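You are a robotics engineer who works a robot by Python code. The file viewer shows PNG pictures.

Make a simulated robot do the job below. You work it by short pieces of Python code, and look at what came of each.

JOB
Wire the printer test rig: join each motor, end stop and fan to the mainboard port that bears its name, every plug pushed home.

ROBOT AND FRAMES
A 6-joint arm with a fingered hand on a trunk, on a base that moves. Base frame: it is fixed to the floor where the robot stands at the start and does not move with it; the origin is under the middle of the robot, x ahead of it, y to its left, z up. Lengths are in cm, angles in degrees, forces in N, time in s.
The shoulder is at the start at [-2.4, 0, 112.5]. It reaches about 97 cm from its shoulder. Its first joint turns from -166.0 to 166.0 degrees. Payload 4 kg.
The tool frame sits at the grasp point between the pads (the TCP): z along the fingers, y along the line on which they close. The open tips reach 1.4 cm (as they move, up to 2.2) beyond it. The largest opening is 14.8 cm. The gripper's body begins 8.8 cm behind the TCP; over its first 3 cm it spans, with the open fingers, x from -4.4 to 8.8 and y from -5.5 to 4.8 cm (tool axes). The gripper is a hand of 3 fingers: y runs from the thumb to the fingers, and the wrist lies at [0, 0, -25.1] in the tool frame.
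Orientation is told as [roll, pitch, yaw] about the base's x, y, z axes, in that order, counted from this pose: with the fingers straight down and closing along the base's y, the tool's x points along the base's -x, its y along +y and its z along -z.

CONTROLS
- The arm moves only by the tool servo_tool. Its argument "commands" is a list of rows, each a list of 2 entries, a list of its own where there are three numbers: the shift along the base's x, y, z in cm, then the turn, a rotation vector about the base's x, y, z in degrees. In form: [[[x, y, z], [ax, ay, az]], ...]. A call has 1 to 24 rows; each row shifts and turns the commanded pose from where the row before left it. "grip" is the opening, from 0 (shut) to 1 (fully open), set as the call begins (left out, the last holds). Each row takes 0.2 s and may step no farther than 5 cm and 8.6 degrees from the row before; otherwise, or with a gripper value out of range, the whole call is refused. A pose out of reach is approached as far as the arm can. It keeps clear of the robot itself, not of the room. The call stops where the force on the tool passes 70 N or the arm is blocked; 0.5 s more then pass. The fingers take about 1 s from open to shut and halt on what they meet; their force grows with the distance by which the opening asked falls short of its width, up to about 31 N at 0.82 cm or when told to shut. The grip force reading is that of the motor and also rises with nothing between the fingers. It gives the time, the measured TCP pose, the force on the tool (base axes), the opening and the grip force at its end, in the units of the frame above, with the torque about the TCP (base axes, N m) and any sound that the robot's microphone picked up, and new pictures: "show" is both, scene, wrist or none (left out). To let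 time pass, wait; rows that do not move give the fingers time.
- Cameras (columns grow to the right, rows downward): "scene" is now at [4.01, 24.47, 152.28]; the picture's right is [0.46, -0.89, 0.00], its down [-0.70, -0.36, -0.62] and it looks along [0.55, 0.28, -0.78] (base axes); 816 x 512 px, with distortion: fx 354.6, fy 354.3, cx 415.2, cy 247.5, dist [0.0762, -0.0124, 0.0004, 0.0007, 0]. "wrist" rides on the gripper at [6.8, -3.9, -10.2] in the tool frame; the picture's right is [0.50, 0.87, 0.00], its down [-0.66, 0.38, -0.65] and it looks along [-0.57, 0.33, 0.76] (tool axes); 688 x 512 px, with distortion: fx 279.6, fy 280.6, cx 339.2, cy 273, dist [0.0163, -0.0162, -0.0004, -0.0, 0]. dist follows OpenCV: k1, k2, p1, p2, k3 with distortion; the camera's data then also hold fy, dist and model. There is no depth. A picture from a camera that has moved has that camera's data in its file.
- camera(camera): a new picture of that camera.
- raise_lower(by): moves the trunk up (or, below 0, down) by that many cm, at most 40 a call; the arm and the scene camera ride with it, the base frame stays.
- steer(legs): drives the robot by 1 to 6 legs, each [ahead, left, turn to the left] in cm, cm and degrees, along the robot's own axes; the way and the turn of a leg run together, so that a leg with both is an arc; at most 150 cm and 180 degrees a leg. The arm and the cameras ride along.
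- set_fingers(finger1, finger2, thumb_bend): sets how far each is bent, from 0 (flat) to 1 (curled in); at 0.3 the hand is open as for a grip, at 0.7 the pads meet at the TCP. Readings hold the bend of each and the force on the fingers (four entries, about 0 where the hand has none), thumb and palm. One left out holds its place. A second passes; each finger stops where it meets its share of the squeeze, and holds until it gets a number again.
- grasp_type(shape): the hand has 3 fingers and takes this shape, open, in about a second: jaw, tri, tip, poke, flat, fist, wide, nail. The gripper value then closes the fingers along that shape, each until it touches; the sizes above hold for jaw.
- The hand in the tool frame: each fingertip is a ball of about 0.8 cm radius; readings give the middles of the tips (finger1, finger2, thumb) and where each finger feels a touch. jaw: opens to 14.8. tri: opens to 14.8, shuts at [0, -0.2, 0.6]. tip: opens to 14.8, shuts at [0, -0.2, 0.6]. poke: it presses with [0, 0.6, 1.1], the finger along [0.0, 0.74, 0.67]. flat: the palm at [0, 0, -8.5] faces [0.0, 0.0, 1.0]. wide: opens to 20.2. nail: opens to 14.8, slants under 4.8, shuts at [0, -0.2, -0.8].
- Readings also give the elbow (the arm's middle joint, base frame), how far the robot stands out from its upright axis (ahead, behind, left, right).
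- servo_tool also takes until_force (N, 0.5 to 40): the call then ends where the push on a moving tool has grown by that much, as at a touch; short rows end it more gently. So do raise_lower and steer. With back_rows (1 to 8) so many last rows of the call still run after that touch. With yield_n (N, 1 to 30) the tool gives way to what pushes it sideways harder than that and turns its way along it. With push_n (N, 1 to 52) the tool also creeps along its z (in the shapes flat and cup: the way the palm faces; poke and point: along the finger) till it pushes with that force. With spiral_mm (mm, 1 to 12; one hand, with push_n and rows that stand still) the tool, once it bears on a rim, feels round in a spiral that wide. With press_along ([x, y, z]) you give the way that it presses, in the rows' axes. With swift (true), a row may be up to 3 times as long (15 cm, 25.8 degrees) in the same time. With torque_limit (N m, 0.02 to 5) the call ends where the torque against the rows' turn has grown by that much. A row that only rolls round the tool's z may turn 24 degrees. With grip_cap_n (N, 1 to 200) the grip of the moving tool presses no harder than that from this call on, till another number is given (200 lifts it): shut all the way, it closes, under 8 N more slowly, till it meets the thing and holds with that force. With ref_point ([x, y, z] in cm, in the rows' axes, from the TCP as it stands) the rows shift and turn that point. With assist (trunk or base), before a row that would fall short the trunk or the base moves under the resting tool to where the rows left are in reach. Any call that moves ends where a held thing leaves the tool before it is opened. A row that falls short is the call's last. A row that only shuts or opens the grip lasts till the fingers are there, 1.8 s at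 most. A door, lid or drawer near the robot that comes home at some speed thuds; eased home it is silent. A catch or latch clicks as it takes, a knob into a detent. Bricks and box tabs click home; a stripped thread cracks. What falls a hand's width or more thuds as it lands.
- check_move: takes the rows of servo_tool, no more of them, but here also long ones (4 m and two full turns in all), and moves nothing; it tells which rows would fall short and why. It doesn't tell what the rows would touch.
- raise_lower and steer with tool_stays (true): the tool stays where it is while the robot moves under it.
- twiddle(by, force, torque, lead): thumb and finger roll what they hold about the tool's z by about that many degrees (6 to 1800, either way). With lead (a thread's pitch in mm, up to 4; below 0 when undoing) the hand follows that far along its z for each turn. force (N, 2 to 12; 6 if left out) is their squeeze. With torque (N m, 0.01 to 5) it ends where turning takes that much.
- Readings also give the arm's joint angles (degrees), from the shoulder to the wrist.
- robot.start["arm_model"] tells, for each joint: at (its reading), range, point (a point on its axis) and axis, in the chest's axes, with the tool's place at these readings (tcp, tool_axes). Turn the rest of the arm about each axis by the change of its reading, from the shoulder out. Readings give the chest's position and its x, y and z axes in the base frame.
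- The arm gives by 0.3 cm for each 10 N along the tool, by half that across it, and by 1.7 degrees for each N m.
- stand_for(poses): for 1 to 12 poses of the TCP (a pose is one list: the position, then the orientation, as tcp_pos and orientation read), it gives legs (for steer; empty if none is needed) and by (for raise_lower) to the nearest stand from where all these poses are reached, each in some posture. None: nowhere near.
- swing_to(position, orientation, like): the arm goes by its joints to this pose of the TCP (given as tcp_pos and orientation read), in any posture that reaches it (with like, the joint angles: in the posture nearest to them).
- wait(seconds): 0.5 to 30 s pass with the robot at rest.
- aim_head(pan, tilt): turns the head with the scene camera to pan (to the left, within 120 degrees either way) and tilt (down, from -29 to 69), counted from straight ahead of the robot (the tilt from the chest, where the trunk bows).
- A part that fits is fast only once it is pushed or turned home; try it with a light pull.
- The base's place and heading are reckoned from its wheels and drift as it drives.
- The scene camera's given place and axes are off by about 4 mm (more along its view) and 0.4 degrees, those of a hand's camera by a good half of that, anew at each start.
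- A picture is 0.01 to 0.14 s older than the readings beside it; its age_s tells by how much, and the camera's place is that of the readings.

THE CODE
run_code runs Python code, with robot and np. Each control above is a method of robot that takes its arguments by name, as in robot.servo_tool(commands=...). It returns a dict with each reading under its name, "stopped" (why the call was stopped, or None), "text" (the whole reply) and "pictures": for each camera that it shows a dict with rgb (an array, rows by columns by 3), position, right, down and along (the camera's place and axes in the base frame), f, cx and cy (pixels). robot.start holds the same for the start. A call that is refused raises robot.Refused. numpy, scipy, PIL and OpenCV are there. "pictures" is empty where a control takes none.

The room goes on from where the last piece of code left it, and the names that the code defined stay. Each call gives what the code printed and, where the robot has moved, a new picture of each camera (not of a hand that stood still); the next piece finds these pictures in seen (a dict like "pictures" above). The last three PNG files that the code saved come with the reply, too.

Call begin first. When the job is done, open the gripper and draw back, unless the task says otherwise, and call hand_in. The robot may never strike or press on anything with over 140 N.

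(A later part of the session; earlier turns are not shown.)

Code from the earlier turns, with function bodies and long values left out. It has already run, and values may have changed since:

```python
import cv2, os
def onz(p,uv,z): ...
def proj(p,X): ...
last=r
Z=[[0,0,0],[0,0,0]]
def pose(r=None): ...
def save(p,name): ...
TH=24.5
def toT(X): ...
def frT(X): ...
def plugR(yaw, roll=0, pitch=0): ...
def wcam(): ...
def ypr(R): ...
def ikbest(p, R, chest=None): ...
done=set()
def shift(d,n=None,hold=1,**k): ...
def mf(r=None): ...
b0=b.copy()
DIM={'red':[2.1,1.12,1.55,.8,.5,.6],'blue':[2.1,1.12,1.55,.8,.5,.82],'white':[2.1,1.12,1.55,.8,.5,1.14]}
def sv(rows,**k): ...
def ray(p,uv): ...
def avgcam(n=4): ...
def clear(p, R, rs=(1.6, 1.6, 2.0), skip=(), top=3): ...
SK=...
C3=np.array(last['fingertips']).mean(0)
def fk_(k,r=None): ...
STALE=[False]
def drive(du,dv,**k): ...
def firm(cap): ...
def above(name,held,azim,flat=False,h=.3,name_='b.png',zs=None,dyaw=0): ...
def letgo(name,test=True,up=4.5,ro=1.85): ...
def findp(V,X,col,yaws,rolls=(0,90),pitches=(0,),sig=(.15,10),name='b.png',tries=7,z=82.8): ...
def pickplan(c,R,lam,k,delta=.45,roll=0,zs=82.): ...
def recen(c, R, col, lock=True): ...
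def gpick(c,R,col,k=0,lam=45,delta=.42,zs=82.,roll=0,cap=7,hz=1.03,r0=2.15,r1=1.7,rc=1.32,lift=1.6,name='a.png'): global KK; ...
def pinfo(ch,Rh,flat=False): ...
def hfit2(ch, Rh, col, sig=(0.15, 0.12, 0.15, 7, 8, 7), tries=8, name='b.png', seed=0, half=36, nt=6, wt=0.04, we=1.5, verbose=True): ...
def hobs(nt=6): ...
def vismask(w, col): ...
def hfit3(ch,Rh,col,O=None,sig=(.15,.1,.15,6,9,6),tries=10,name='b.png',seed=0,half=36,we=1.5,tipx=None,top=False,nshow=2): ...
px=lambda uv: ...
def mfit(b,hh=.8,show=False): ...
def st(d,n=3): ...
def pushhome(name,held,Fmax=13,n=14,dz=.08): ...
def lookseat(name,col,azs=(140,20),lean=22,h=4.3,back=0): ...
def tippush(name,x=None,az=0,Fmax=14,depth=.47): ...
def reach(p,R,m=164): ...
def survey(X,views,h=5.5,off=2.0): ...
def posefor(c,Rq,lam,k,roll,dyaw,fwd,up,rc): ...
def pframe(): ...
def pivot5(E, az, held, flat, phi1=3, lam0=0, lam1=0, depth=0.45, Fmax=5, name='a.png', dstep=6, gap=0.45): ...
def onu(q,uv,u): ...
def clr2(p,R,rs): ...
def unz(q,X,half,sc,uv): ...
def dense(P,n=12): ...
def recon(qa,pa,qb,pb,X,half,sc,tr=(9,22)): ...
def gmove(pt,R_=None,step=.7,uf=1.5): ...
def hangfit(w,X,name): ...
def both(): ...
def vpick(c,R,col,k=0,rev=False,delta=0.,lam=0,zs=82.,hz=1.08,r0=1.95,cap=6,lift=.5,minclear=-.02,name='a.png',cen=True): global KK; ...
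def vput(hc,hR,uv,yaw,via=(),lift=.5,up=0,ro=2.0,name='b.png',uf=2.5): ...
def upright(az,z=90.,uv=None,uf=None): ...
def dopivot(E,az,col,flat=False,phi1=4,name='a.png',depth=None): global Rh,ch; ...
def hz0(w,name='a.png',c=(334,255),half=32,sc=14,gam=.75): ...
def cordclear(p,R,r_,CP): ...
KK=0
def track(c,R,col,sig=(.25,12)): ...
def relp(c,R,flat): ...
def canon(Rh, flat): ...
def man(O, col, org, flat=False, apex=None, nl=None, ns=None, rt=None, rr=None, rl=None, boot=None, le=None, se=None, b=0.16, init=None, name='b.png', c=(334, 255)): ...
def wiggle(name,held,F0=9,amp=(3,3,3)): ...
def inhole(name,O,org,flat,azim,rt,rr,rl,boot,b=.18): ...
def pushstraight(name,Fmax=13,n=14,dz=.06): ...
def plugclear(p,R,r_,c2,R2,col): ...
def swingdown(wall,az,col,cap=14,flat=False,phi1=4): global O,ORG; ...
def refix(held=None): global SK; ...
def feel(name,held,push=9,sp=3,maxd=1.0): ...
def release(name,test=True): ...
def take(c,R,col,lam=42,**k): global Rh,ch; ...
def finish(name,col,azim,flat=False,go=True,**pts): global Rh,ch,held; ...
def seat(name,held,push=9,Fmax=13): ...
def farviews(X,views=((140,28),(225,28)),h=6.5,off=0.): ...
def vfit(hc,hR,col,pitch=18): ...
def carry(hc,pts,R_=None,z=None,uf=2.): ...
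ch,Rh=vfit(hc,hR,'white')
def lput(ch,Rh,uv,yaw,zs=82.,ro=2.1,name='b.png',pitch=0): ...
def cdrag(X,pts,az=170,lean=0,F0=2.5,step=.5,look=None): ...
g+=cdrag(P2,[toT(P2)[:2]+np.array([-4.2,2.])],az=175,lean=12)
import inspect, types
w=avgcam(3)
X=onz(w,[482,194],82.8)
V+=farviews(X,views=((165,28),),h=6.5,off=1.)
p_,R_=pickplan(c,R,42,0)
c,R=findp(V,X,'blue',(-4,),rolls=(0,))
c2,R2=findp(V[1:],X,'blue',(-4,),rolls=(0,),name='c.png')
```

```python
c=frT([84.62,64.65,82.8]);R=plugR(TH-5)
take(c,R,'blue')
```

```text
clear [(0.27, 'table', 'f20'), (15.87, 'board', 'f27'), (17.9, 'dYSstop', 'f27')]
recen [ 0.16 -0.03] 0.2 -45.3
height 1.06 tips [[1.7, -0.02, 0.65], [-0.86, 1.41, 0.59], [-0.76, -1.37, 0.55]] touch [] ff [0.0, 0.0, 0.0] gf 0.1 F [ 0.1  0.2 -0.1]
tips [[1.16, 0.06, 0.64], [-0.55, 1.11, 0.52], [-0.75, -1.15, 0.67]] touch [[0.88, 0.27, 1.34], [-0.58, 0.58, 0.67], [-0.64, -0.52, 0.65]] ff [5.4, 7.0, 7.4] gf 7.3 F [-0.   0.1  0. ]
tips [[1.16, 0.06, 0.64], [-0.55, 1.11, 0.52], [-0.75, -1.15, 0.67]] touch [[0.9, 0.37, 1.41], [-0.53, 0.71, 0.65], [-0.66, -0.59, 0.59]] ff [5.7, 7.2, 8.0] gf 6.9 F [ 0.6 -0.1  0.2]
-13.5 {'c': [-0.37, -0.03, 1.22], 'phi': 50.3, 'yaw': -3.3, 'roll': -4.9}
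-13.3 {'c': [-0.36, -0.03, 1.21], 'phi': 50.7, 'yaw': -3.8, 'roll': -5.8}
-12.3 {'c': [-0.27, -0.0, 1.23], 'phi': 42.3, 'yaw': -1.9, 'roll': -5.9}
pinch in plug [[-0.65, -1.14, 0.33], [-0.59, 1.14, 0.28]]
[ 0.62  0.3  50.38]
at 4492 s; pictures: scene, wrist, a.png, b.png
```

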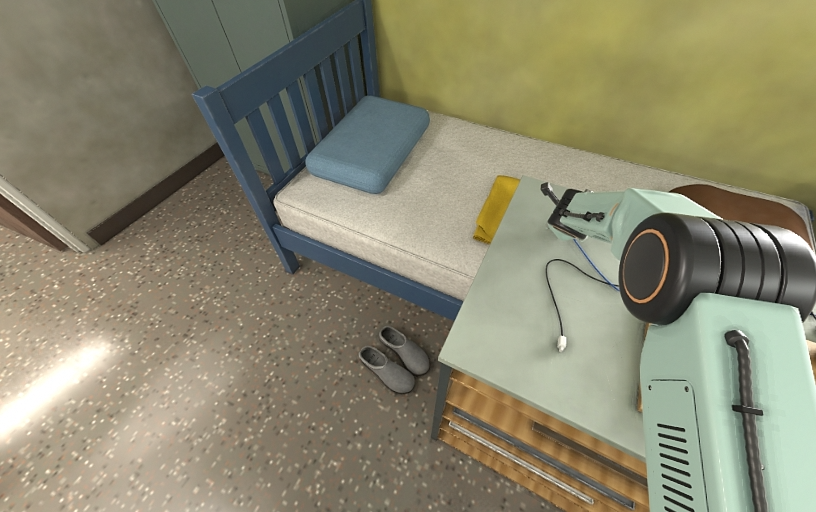

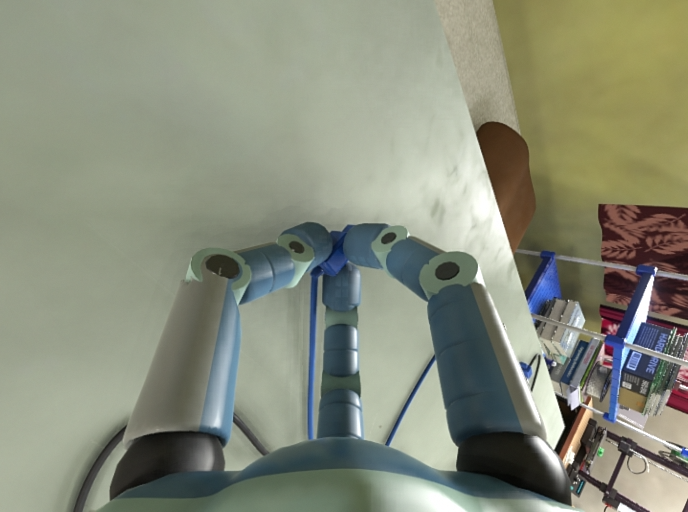

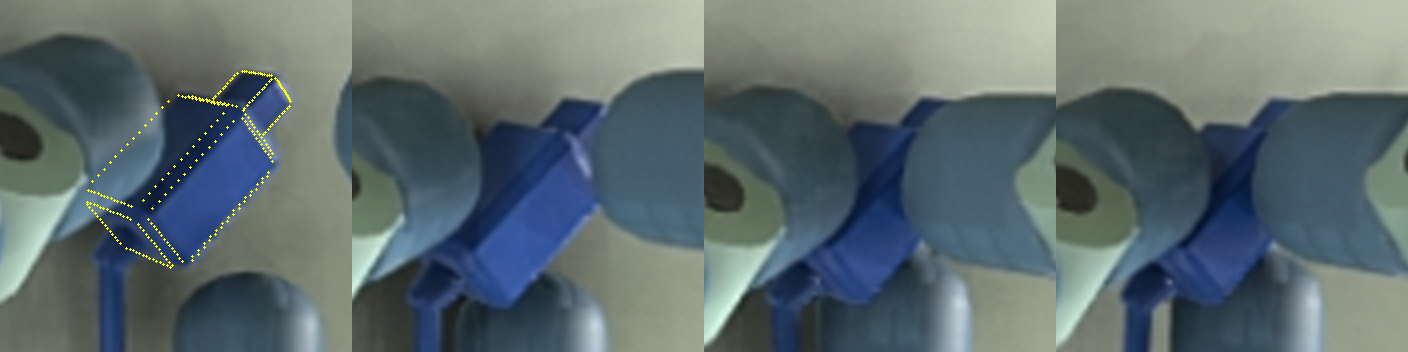

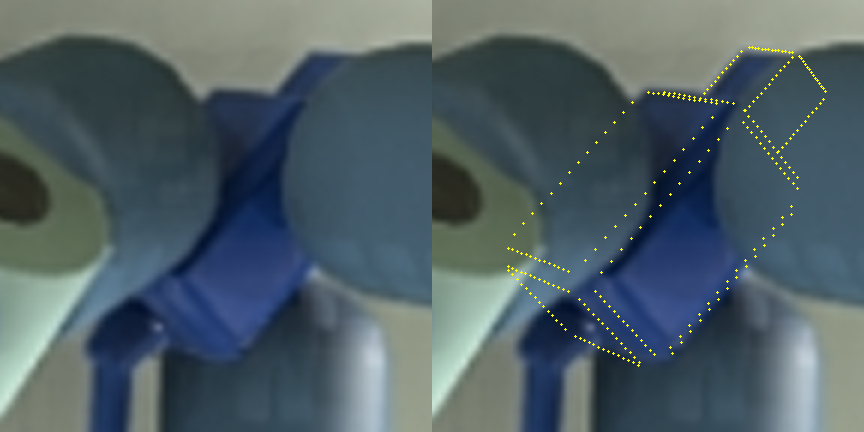

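```python
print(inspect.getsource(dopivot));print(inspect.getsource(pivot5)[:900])
upright(178,90,(77,60),uf=2.);print(mf().round(1));g=[wcam()]
upright(180,91,(68,54),uf=2.);print(mf().round(1));g.append(wcam())
upright(180,91,(62,46),uf=2.);print(mf().round(1));g.append(wcam());fk_(KK);print(last['joint angles'])
save(np.hstack([q['rgb'] for q in g[:2]]),'a.png')
```

```text
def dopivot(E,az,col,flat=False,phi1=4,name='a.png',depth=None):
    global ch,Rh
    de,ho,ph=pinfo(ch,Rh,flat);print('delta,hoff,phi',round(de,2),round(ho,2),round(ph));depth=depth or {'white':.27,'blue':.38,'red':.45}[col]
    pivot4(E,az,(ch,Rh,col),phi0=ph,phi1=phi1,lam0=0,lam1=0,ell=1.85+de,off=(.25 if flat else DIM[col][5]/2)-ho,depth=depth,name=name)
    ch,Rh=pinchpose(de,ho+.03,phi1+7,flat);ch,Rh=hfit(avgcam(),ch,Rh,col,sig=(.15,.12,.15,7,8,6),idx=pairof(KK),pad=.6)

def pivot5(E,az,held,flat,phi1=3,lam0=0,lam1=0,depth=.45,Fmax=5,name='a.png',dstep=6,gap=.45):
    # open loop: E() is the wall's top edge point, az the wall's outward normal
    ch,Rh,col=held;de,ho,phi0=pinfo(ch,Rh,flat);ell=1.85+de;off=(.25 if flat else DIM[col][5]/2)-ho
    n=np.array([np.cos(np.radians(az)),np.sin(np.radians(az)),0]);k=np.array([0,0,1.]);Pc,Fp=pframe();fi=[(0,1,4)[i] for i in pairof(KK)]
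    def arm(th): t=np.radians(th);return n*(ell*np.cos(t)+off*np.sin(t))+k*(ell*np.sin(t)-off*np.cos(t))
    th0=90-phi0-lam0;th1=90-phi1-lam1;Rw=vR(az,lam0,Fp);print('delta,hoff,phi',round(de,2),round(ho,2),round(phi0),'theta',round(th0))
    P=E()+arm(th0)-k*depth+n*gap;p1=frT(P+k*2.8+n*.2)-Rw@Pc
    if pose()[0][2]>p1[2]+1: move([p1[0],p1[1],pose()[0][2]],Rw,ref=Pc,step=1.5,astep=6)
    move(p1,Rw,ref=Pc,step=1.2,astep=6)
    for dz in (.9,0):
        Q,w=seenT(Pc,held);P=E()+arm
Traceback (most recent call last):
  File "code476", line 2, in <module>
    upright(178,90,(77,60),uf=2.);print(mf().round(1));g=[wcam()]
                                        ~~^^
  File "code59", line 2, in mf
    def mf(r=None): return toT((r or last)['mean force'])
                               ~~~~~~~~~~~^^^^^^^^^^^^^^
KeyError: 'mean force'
at 4497 s; pictures: scene, wrist
```

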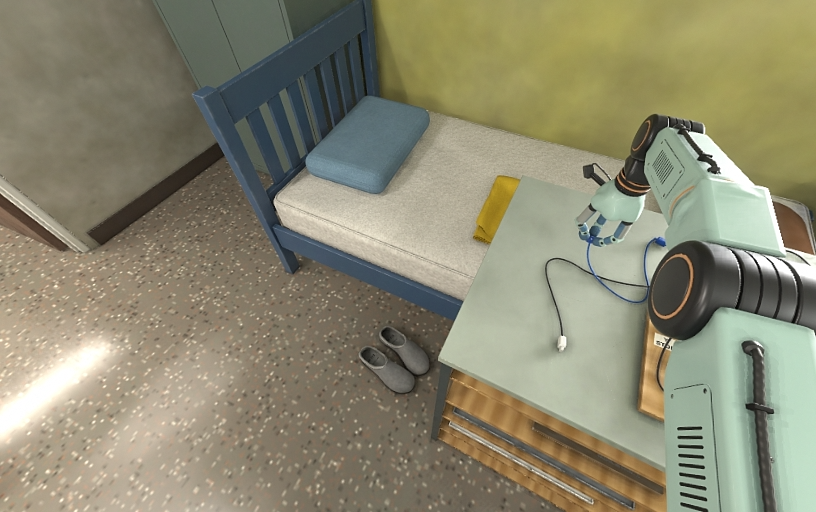

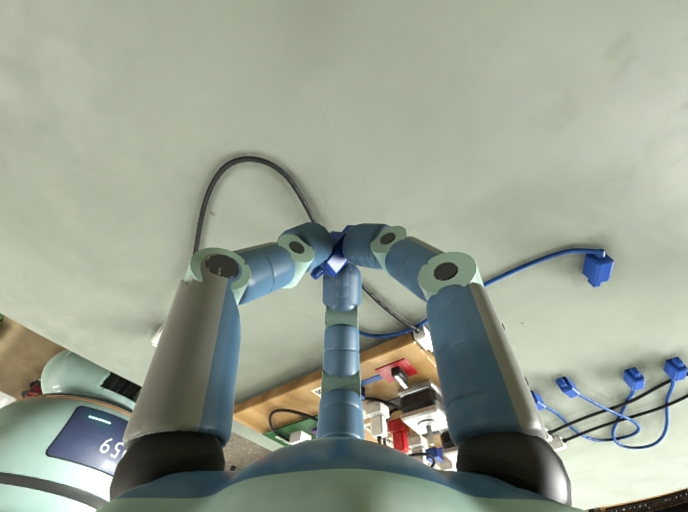

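```python
def still(): sv([Z]*3);print(toT(pose()[0]).round(1),mf().round(1),last['finger forces'],np.round(last['joint angles']))
upright(180,91,(68,54),uf=2.);still();g=[wcam()]
upright(180,91,(62,47),uf=2.);still();g.append(wcam());fk_(KK)
save(np.hstack([q['rgb'] for q in g[:2]]),'a.png')
```

```text
[68.6 54.  91.5] [ 0.   0.4 -0. ] [6.5, 7.5, 0.0, 0.0, 7.6, 0.0] [-6. 43.  0. 75.  1. 54. 71.]
[62.7 47.  91.5] [-0.1 -0.1 -0. ] [6.6, 7.6, 0.0, 0.1, 7.3, 0.0] [ 1. 34.  0. 92.  3. 46. 62.]
tips [[1.09, 0.04, 0.63], [-0.5, 1.22, 0.59], [-0.75, -1.15, 0.67]] touch [[0.84, 0.27, 1.43], [-0.52, 0.66, 0.61], [-0.69, -0.52, 0.61]] ff [6.6, 7.6, 7.3] gf 6.5 F [-0.1 -0.1 -0. ]
at 4507 s; pictures: scene, wrist, a.png
```

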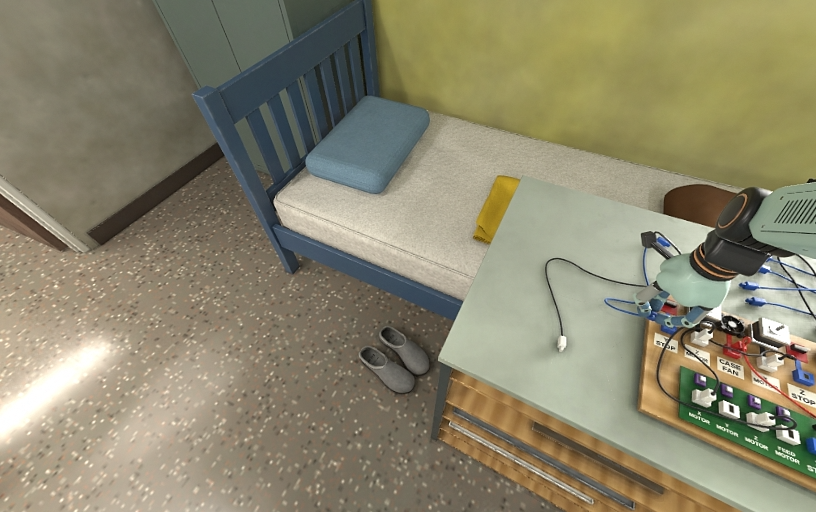

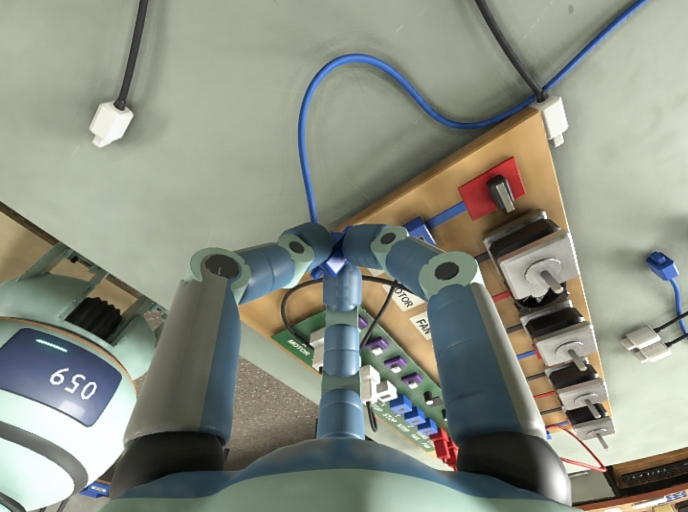

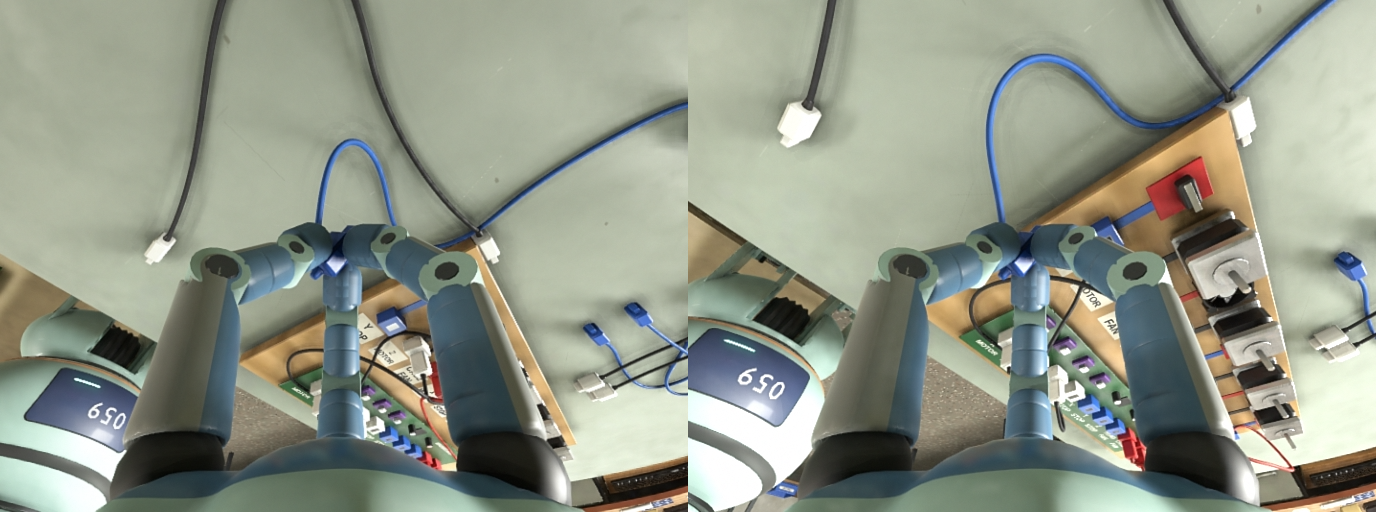

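```python
held=(ch,Rh,'blue')
upright(180,91,(60,45),uf=2.);still()
w=refix(held);print(STALE,SK['dYS'].round(2),SK['pXS'].round(2),b0)
im=cv2.resize(w['rgb'],None,fx=2,fy=2,interpolation=cv2.INTER_CUBIC)
for k_,p_ in SK.items():
    q=proj(w,frT(p_))[0];cv2.circle(im,(int(q[0]*2+1),int(q[1]*2+1)),3,(0,255,0),-1)
save(im,'a.png')
```

```text
[60.5 45.  91.6] [-0.3  0.3 -0.1] [6.5, 7.6, 0.1, 0.0, 7.5, 0.0] [ 4. 32.  0. 96.  4. 44. 59.]
[False] [65.35 41.33 85.11] [52.73 20.6  85.69] [52.73 20.6  85.69 -0.32  3.9   5.2  12.5   0.   85.11]
at 4510 s; pictures: scene, wrist, a.png
```

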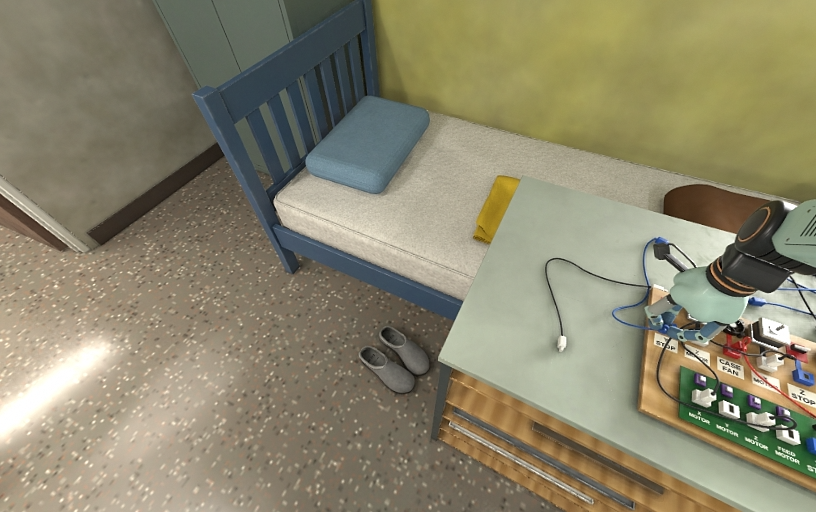

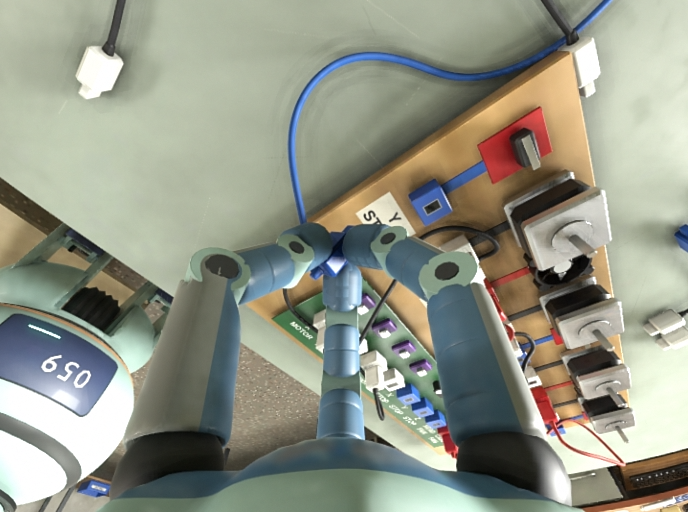

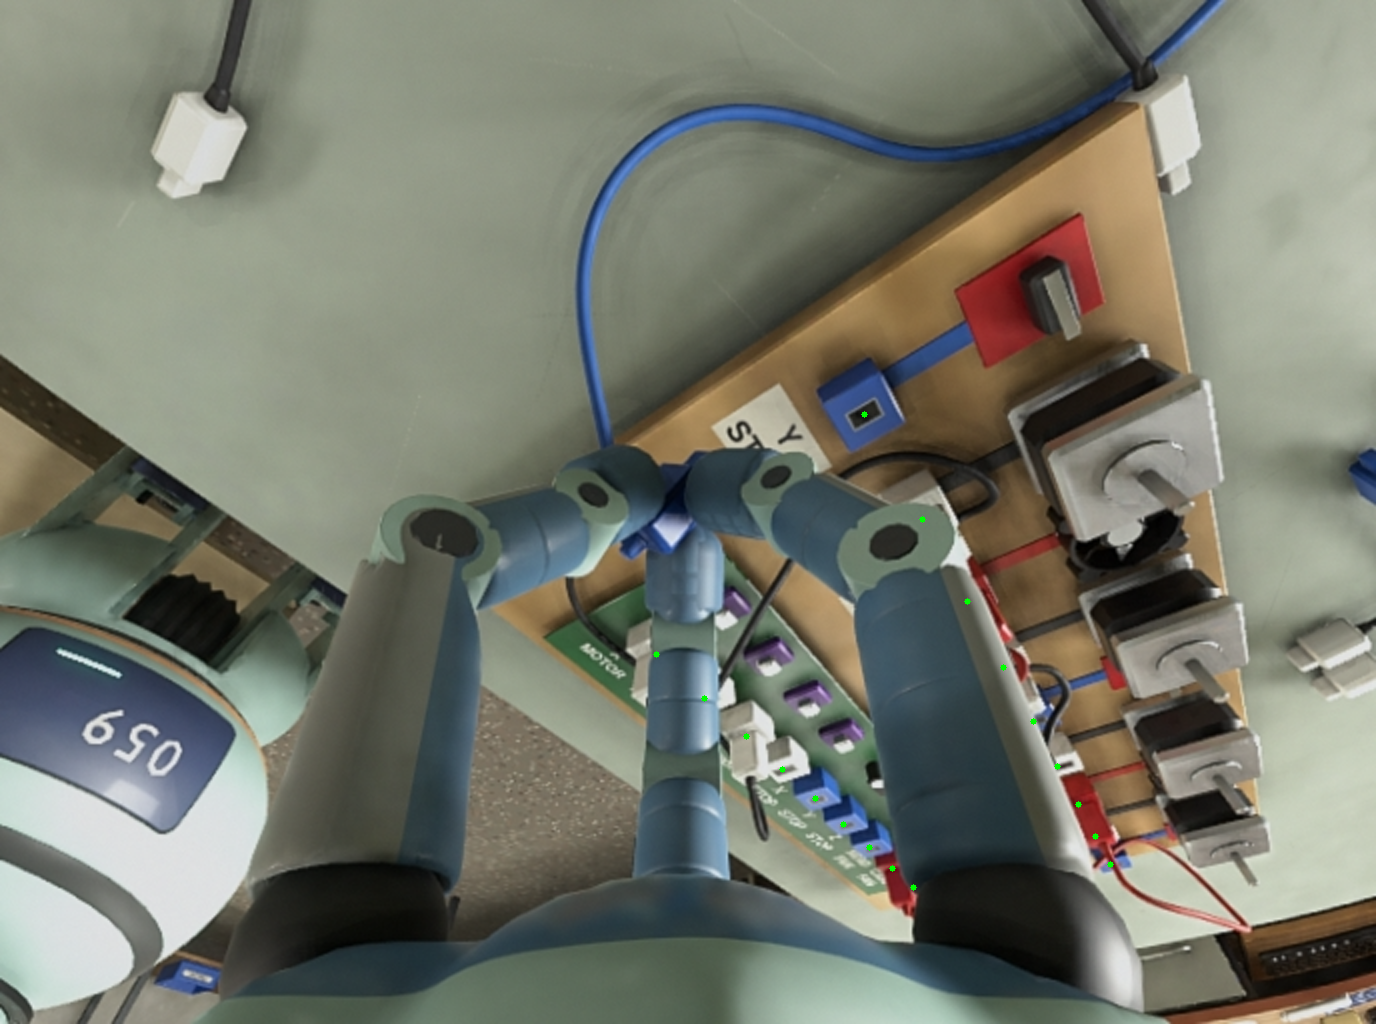

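```python
swingdown('dYS',180,'blue')
```

```text
delta,hoff,phi 0.58 0.29 50
wall at 1.88 nominal 1.95 height 1.12 1.08
[(-0.1, -0.5, 7.0, 3.6), (0.6, -0.4, 7.1, 3.1), (0.9, 0.2, 5.0, 1.3), (1.1, 0.2, 5.1, 0.9), (1.3, -0.2, 5.2, 0.7), (1.6, -0.3, 5.0, 0.6), (0.9, 0.5, 5.1, 0.7), (1.0, 0.1, 5.3, 0.6)]
tips [[0.57, -0.02, 0.33], [-0.29, 1.28, 0.52], [-0.75, -1.15, 0.67]] touch [[-0.15, 0.17, 0.51], [-0.48, 0.59, 0.57], [-0.61, -0.55, 0.6]] ff [1.0, 5.1, 5.0] gf 5.1 F [-0.2 -0.   0. ]
-15.7 {'c': [-0.72, 0.12, 1.18], 'phi': 12.4, 'yaw': -3.4, 'roll': -6.8}
-15.4 {'c': [-0.76, 0.12, 1.18], 'phi': 14.4, 'yaw': -4.8, 'roll': -6.0}
-14.0 {'c': [-0.78, 0.13, 1.27], 'phi': 13.1, 'yaw': 0.4, 'roll': -12.6}
pinch in plug [[-0.62, -1.18, 0.43], [-0.43, 1.28, 0.23]]
tips [[0.39, -0.11, 0.3], [-0.19, 1.15, 0.58], [-0.64, -1.06, 0.61]] touch [[-0.07, 0.11, 0.44], [-0.33, 0.65, 0.63], [-0.56, -0.55, 0.59]] ff [8.2, 11.4, 12.6] gf 14.2 F [-0.2  0.2 -0.1]
[[-0.04, 0.11, 0.53], [-0.31, 0.66, 0.61], [-0.52, -0.52, 0.61]] [[0.39, -0.11, 0.3], [-0.19, 1.15, 0.58], [-0.64, -1.06, 0.61]] [ 8.9 12.  13.7]
at 4535 s; pictures: scene, wrist, c.png, b.png, a.png
```

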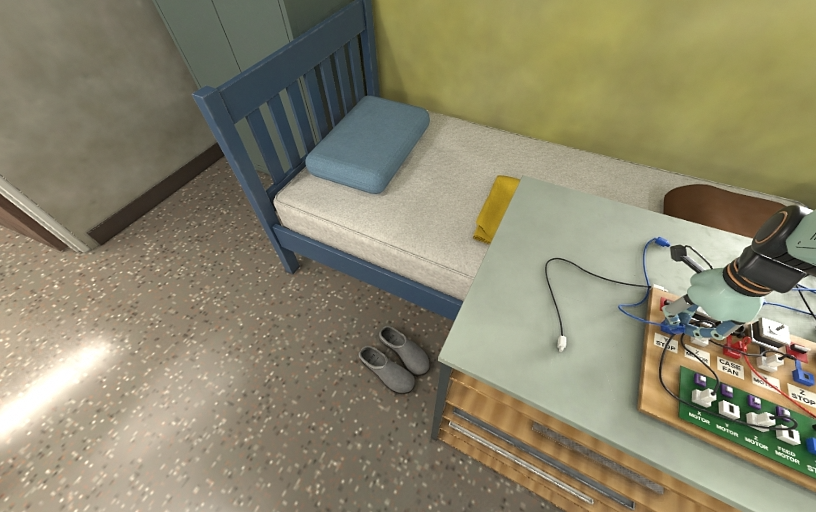

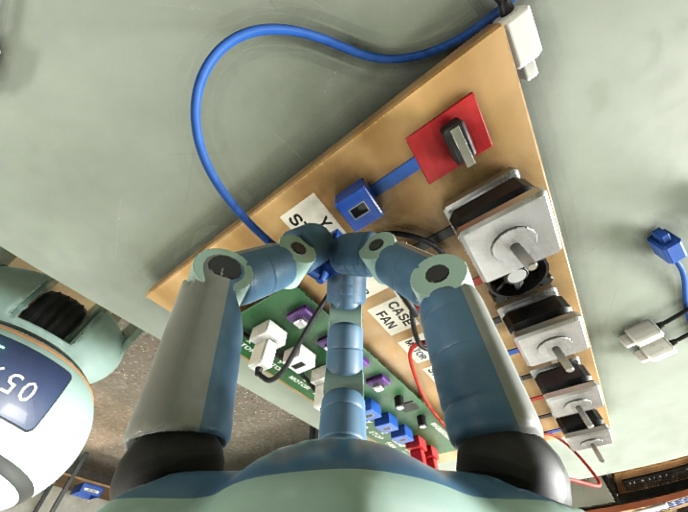

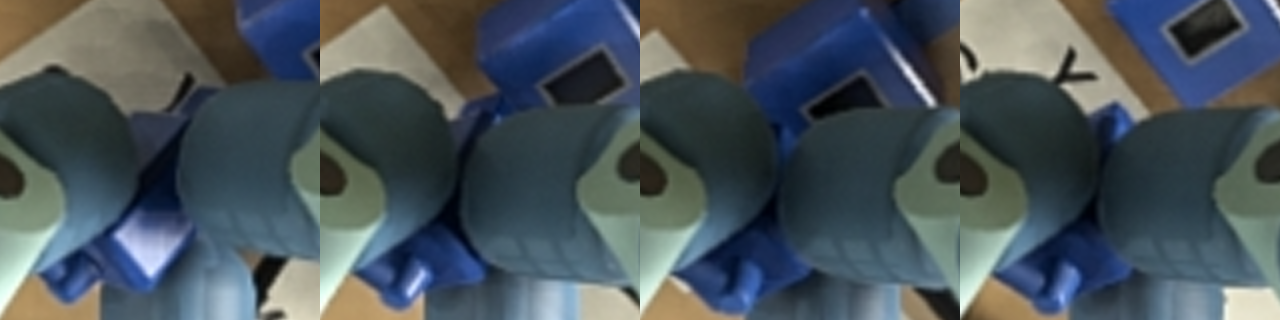

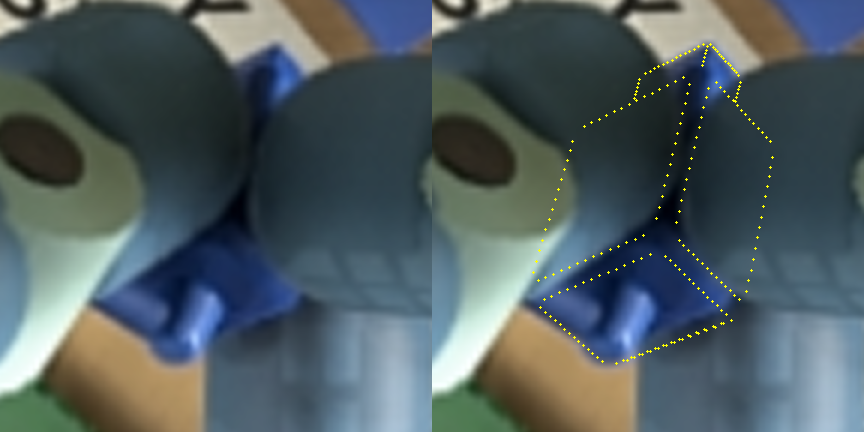

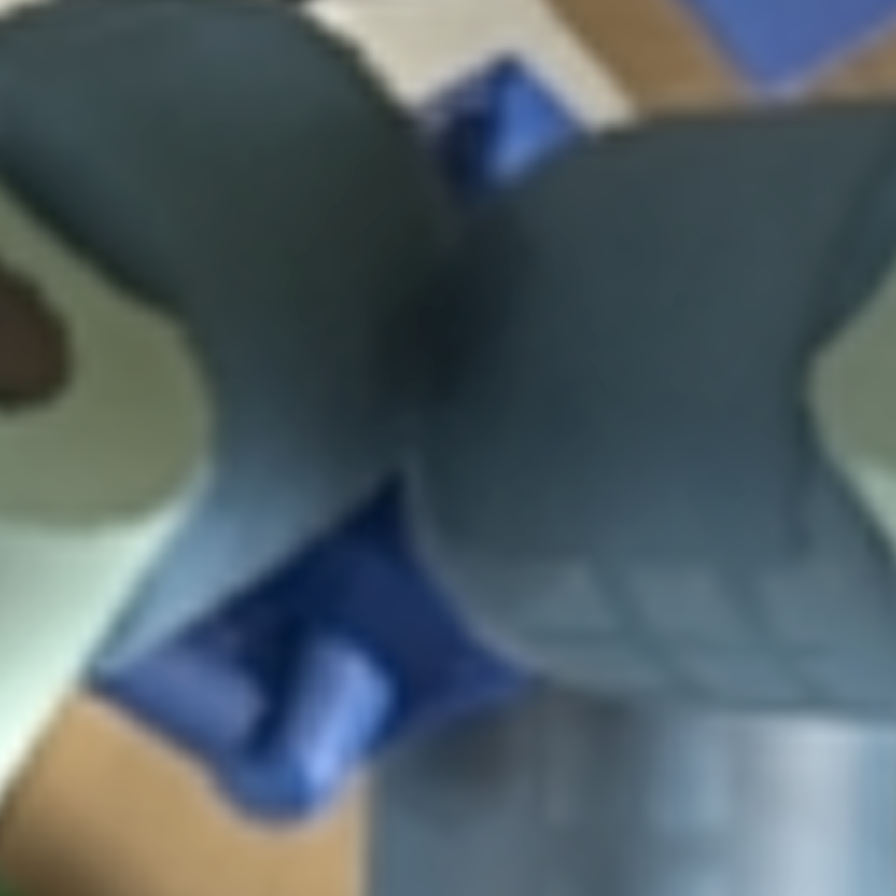

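```python
finish('dYS','blue',0,go=False,apex=(510,54),nl=(420,108),ns=(583,128),rr=(500,680),boot=(335,672),le=(410,728))
```

```text
4.5 {'c': [-0.75, 0.14, 1.27], 'phi': 14.1, 'yaw': -1.5, 'roll': -11.6} tip [-0.3   0.09  3.07] T [[-0.54, -0.13, 0.86], [-0.55, -0.61, 0.48], [-0.57, 0.58, 0.52]] sd [0.04 0.02 0.05 0.76 0.87 2.87] [0.0, 0.0, 1.9, 0.0, -1.9, -0.2, 0.1, 0.2, 0.3, 0.3, -0.4, 0.9, -0.5, -0.1, 0.6, -0.1, 0.2, -0.0]
[(1.28, 'dYSstop', 'f13'), (1.65, 'dZMmotor', 'f15'), (1.69, 'dZMplug', 'f23')] [(0.64, 'dYSstop', 'f11'), (1.38, 'dZMplug', 'f23'), (1.41, 'dZMmotor', 'f15')]
tip-hole [ 0.   -0.03  0.41] tilt [0.3 0.1] twist -0.2 F [0.  0.1 0.2]
at 4541 s; pictures: scene, wrist, c.png, b.png
```

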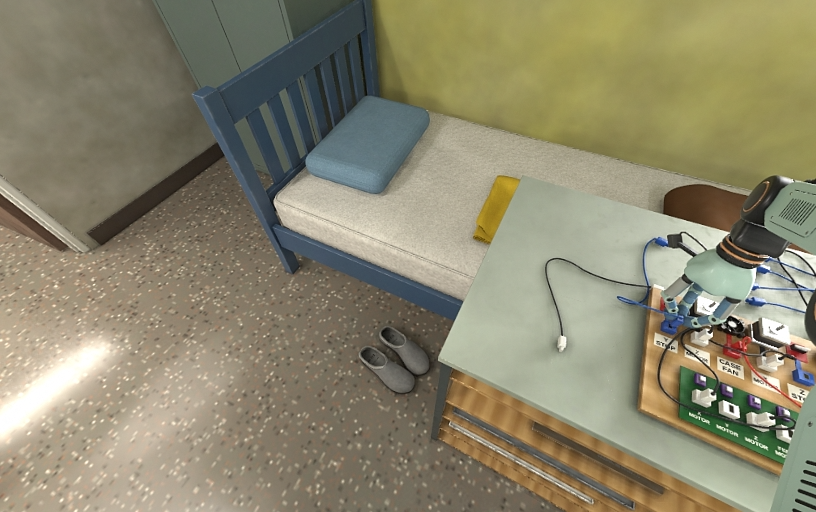

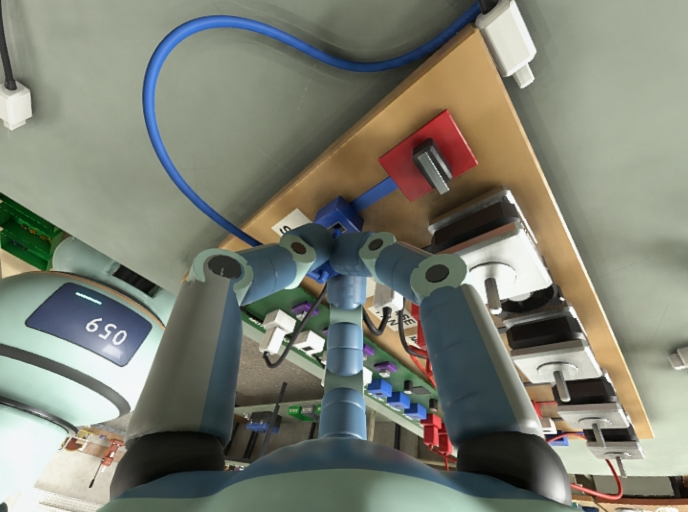

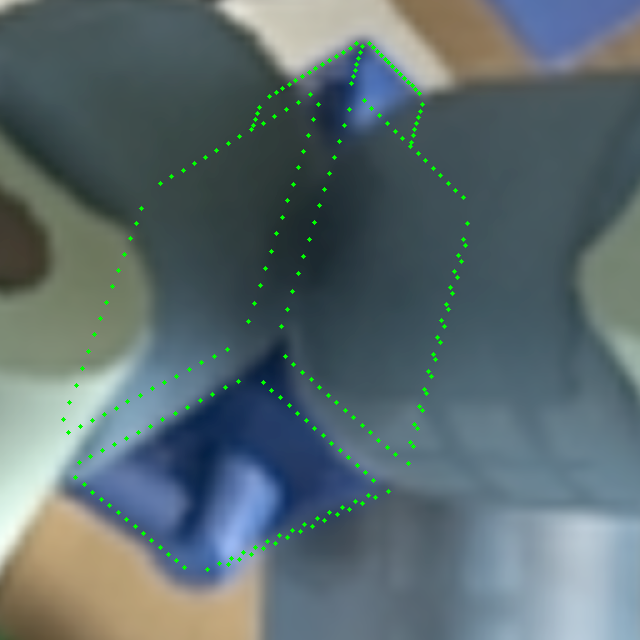

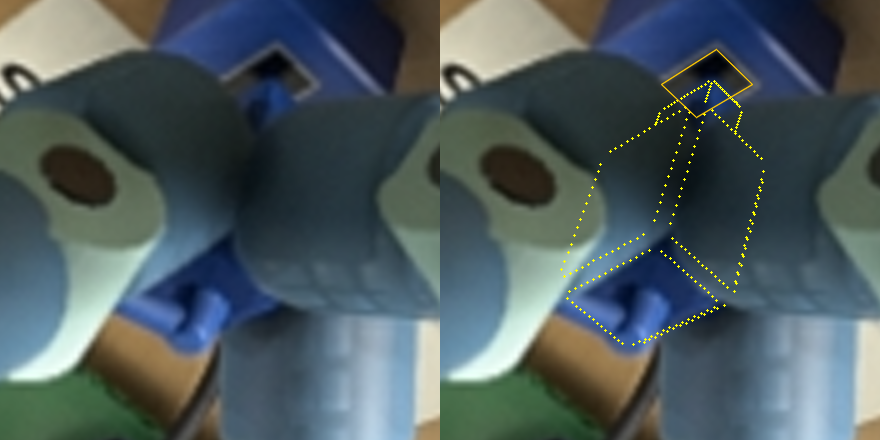

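```python
print(seat('dYS',held))
```

```text
touch [ 0.16 -0.02  0.04] [ 0.7 -0.5  2.1]
['stopped in row 4: it sank and bears again, or is held from two sides; the commanded pose is now the measured one']
after [ 0.06  0.08 -0.45] [-1.1 -0.5  1. ]
tips [[0.37, -0.12, 0.18], [-0.09, 0.96, 0.57], [-0.64, -1.06, 0.61]] touch [[-0.05, 0.07, 0.38], [-0.18, 0.6, 0.52], [-0.45, -0.62, 0.44]] ff [9.7, 12.8, 14.3] gf 14.3 F [-1.1 -0.5  1. ]
recentred [ 0.06  0.08 -0.45] [-0.2  -0.03  0.  ] [0.4 0.5 1. ]
[[0.4, 0.3, 2.2], [0.5, 0.2, 4.2], [1.6, 0.3, 6.6], [1.3, 0.5, 8.4], [2.0, 1.6, 8.3], [2.1, 1.4, 7.6], [2.7, -0.2, 8.2], [3.4, -0.0, 8.0], [2.5, 0.5, 7.8], [3.6, -0.4, 7.9]] snap True
tips [[0.46, -0.16, 0.15], [-0.09, 0.96, 0.57], [-0.64, -1.06, 0.61]] touch [[-0.13, 0.0, 0.46], [-0.2, 0.6, 0.51], [-0.43, -0.54, 0.59]] ff [11.3, 12.9, 15.2] gf 14.6 F [ 3.6 -0.4  7.9]
True
at 4560 s; pictures: scene, wrist, a.png
```

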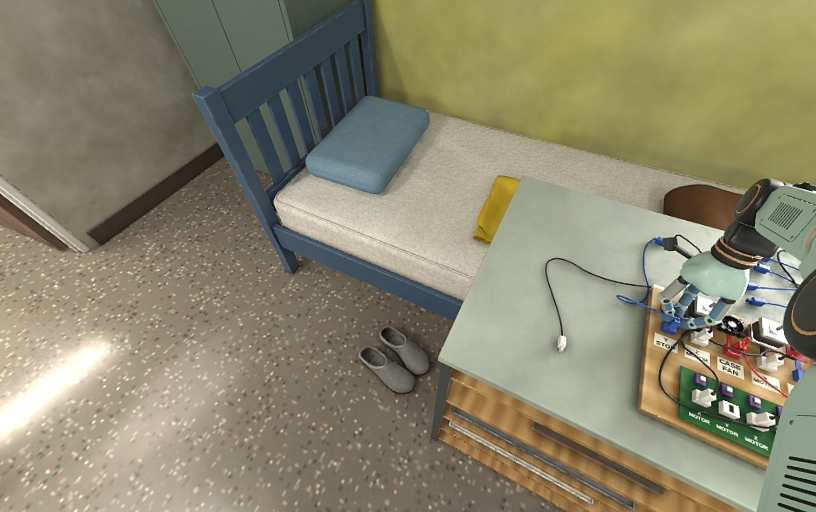

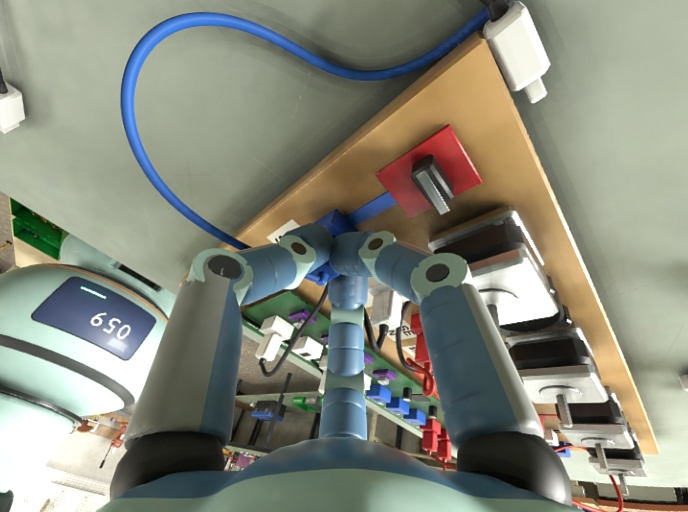

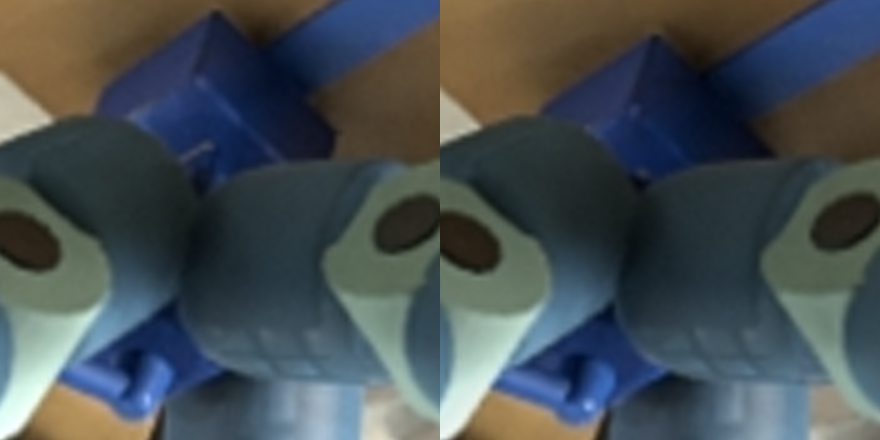

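```python
print(release('dYS'),done)
shift([0,0,3],n=3)
X=frT([76,45,82.8]);V=farviews(X,views=((60,10),(140,15)),h=7,off=1.)
c,R=findp(V,X,'white',(-90,),rolls=(0,));print(toT(c).round(2),ypr(R).round())
save(cv2.resize(V[0]['rgb'],None,fx=2,fy=2,interpolation=cv2.INTER_CUBIC),'a.png')
for lam in (42,35):
  p_,R_=pickplan(c,R,lam,0);print(ikbest(p_,R_),clear(p_,R_,(2.15,)*3))
```

```text
push [ 0.3 -0.   6.3] []
pull [-0.7 -0.  -2.3] []
tips [[1.86, 0.0, 0.61], [-0.93, 1.57, 0.64], [-0.94, -1.55, 0.6]] touch [] ff [0.0, 0.0, 0.0] gf 0.1 F [-0.5  0.4 -0.1]
up None [0.1, 0.1, 0.0, 0.0, 0.0, 0.0]
True {'pHF', 'pZM', 'pXM', 'dYS', 'dCF', 'dZM', 'dHF', 'dXM', 'pCF'}
efit [(-95, [75.6, 43.36, 82.77], [-90.0, 0.0, 5.0]), (-95, [75.6, 43.35, 82.76], [-90.0, -1.0, 5.0]), (-95, [75.59, 43.37, 82.73], [-90.0, -2.0, 3.0])]
[75.6  43.36 82.77] [-90.   0.   5.]
(array([-11.,  71.,   0.,  41., -44.,  75., 178.]), True) [(-1.47, 'board', 'f20'), (-0.11, 'table', 'f20'), (0.65, 'dYSstop', 'f20')]
(array([ -9.,  68.,   0.,  45., -38.,  71., 175.]), True) [(-1.43, 'board', 'f20'), (-0.08, 'table', 'f20'), (0.66, 'dYSstop', 'f20')]
at 4578 s; pictures: scene, wrist, b.png, a.png
```

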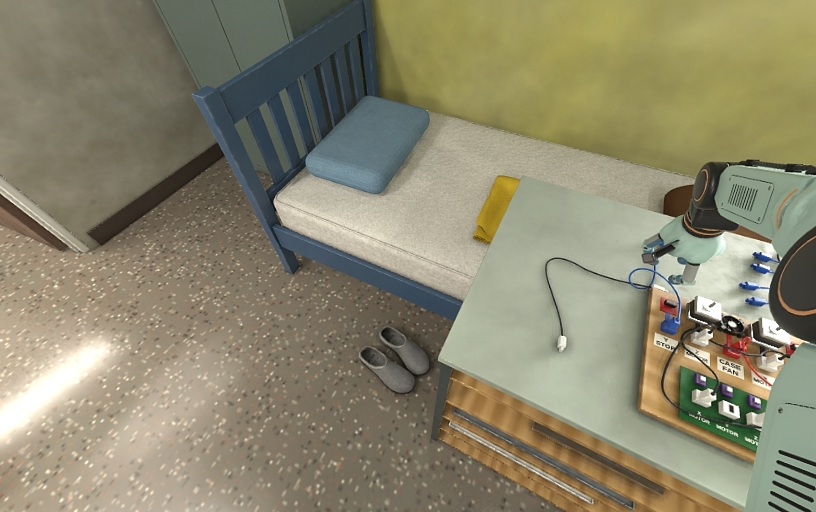

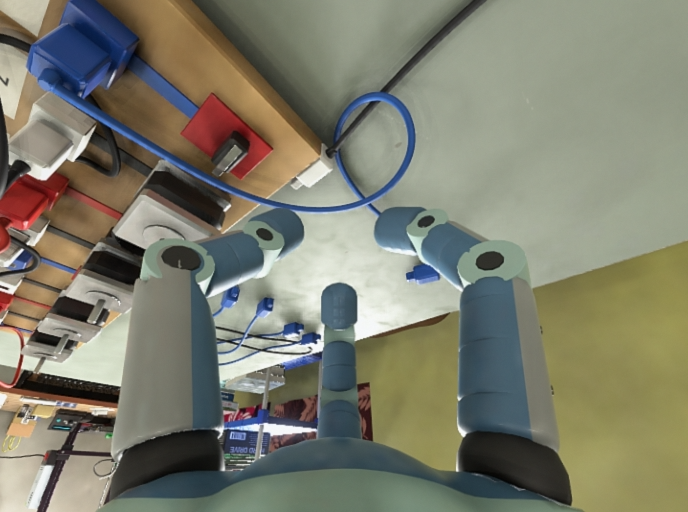

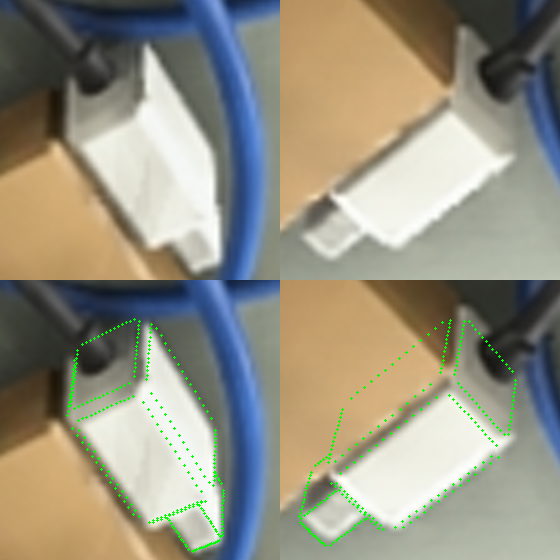

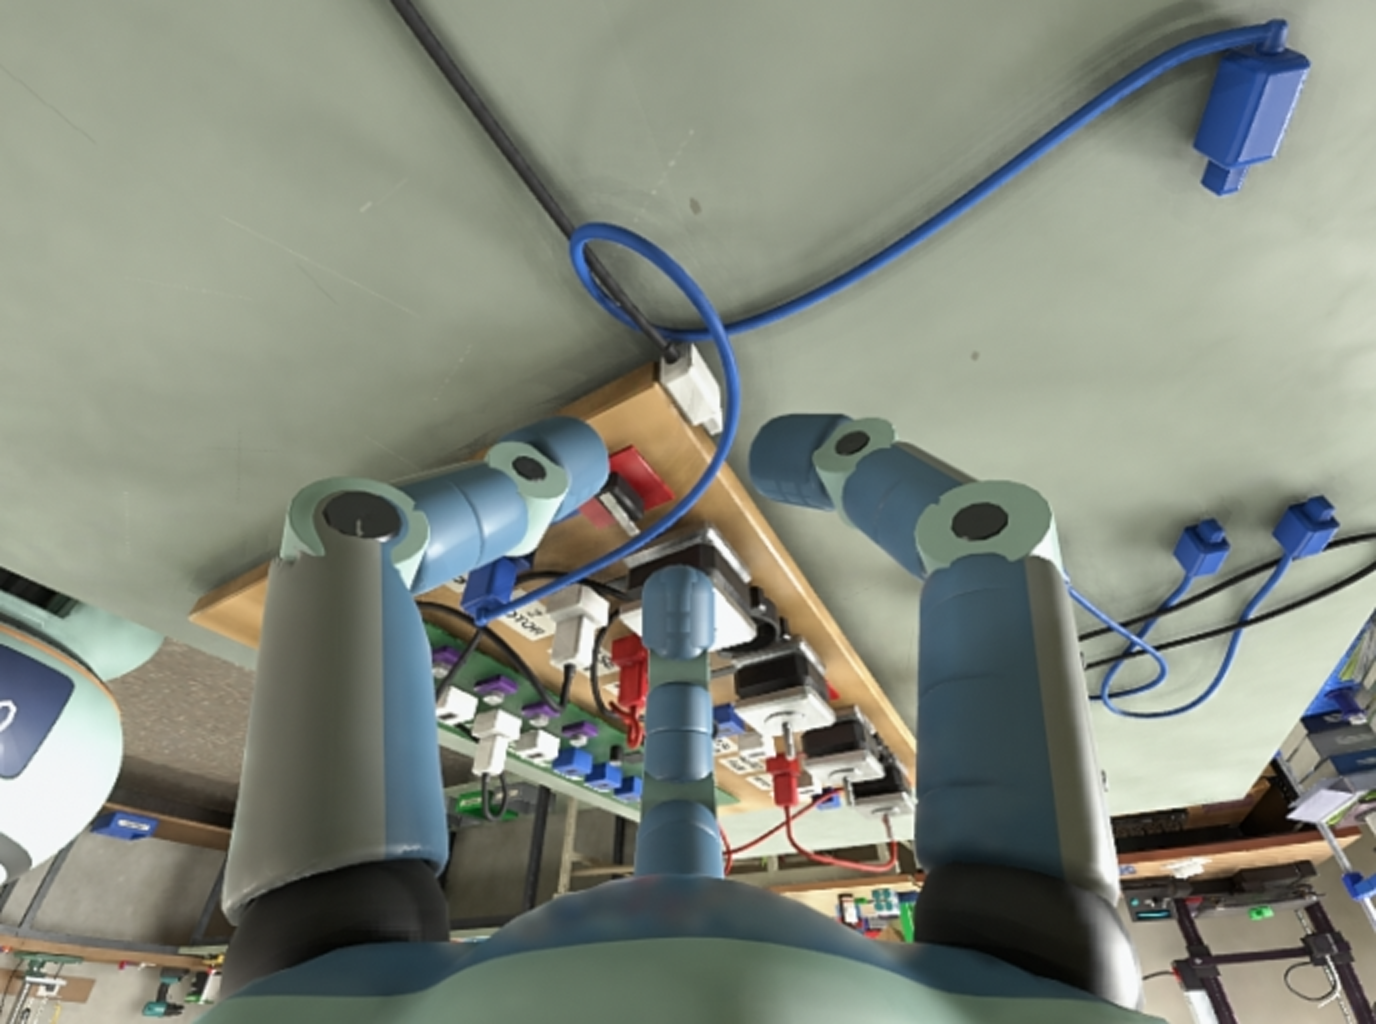

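```python
def cord3(qa,pa,qb,pb,n=8):
    # dynamic programming match of two pixel polylines; gives table-frame points
    Pa,Pb=dense(np.array(pa,float),n),dense(np.array(pb,float),n);ra=np.array([ray(qa,x) for x in Pa]);rb=np.array([ray(qb,x) for x in Pb]);A_,B_=np.array(qa['position']),np.array(qb['position'])
    ra/=np.linalg.norm(ra,axis=1)[:,None];rb/=np.linalg.norm(rb,axis=1)[:,None];d=B_-A_;cc=ra@rb.T;da=(ra@d)[:,None];db=(rb@d)[None];s=(da-cc*db)/(1-cc**2);t=(cc*da-db)/(1-cc**2)
    XA=A_+s[...,None]*ra[:,None];XB=B_+t[...,None]*rb[None];E=np.linalg.norm(XA-XB,axis=2);Xm=(XA+XB)/2;E=np.minimum(E,1.)+np.maximum(0,81.9-Xm[...,2])
    D=np.full(E.shape,1e9);D[0]=E[0]
    for i in range(1,len(Pa)): D[i]=E[i]+np.minimum.accumulate(D[i-1])
    j=D[-1].argmin();out=[]
    for i in range(len(Pa)-1,-1,-1):
        out.append(np.r_[toT(Xm[i,j]),E[i,j]])
        if i: j=D[i-1,:j+1].argmin()
    return np.array(out[::-1])
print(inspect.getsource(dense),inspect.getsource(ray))
pa=np.array([(860,280),(730,328),(660,330),(610,308),(580,265),(580,238),(600,230),(650,250),(700,295),(728,350),(733,410),(715,470),(670,520),(600,565),(540,595),(490,618)])/2
pb=[(400,238),(380,215),(360,195),(343,170),(336,145),(340,120),(355,102),(375,96),(398,104),(410,125),(410,155),(398,180),(370,199),(335,209),(295,208),(250,196),(200,175),(150,146),(100,115),(55,88)]
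C3=cord3(V[0],pa,V[1],pb);print(C3[::6].round(1))
```

```text
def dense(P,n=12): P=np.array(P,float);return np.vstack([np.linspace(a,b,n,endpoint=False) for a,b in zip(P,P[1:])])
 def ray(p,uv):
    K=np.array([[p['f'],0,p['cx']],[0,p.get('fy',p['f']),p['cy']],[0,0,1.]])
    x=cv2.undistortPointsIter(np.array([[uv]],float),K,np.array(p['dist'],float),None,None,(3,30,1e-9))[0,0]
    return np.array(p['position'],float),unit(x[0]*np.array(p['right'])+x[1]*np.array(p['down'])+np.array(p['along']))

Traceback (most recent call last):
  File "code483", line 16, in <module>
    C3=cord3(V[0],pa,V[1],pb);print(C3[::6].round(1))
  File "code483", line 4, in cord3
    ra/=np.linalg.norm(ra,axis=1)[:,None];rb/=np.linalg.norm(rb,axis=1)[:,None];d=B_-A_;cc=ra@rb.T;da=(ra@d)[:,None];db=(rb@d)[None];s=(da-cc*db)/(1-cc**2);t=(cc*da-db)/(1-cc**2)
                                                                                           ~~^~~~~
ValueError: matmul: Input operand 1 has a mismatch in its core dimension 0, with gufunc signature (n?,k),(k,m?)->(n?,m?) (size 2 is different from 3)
at 4578 s; pictures: none, as the robot has not moved
```

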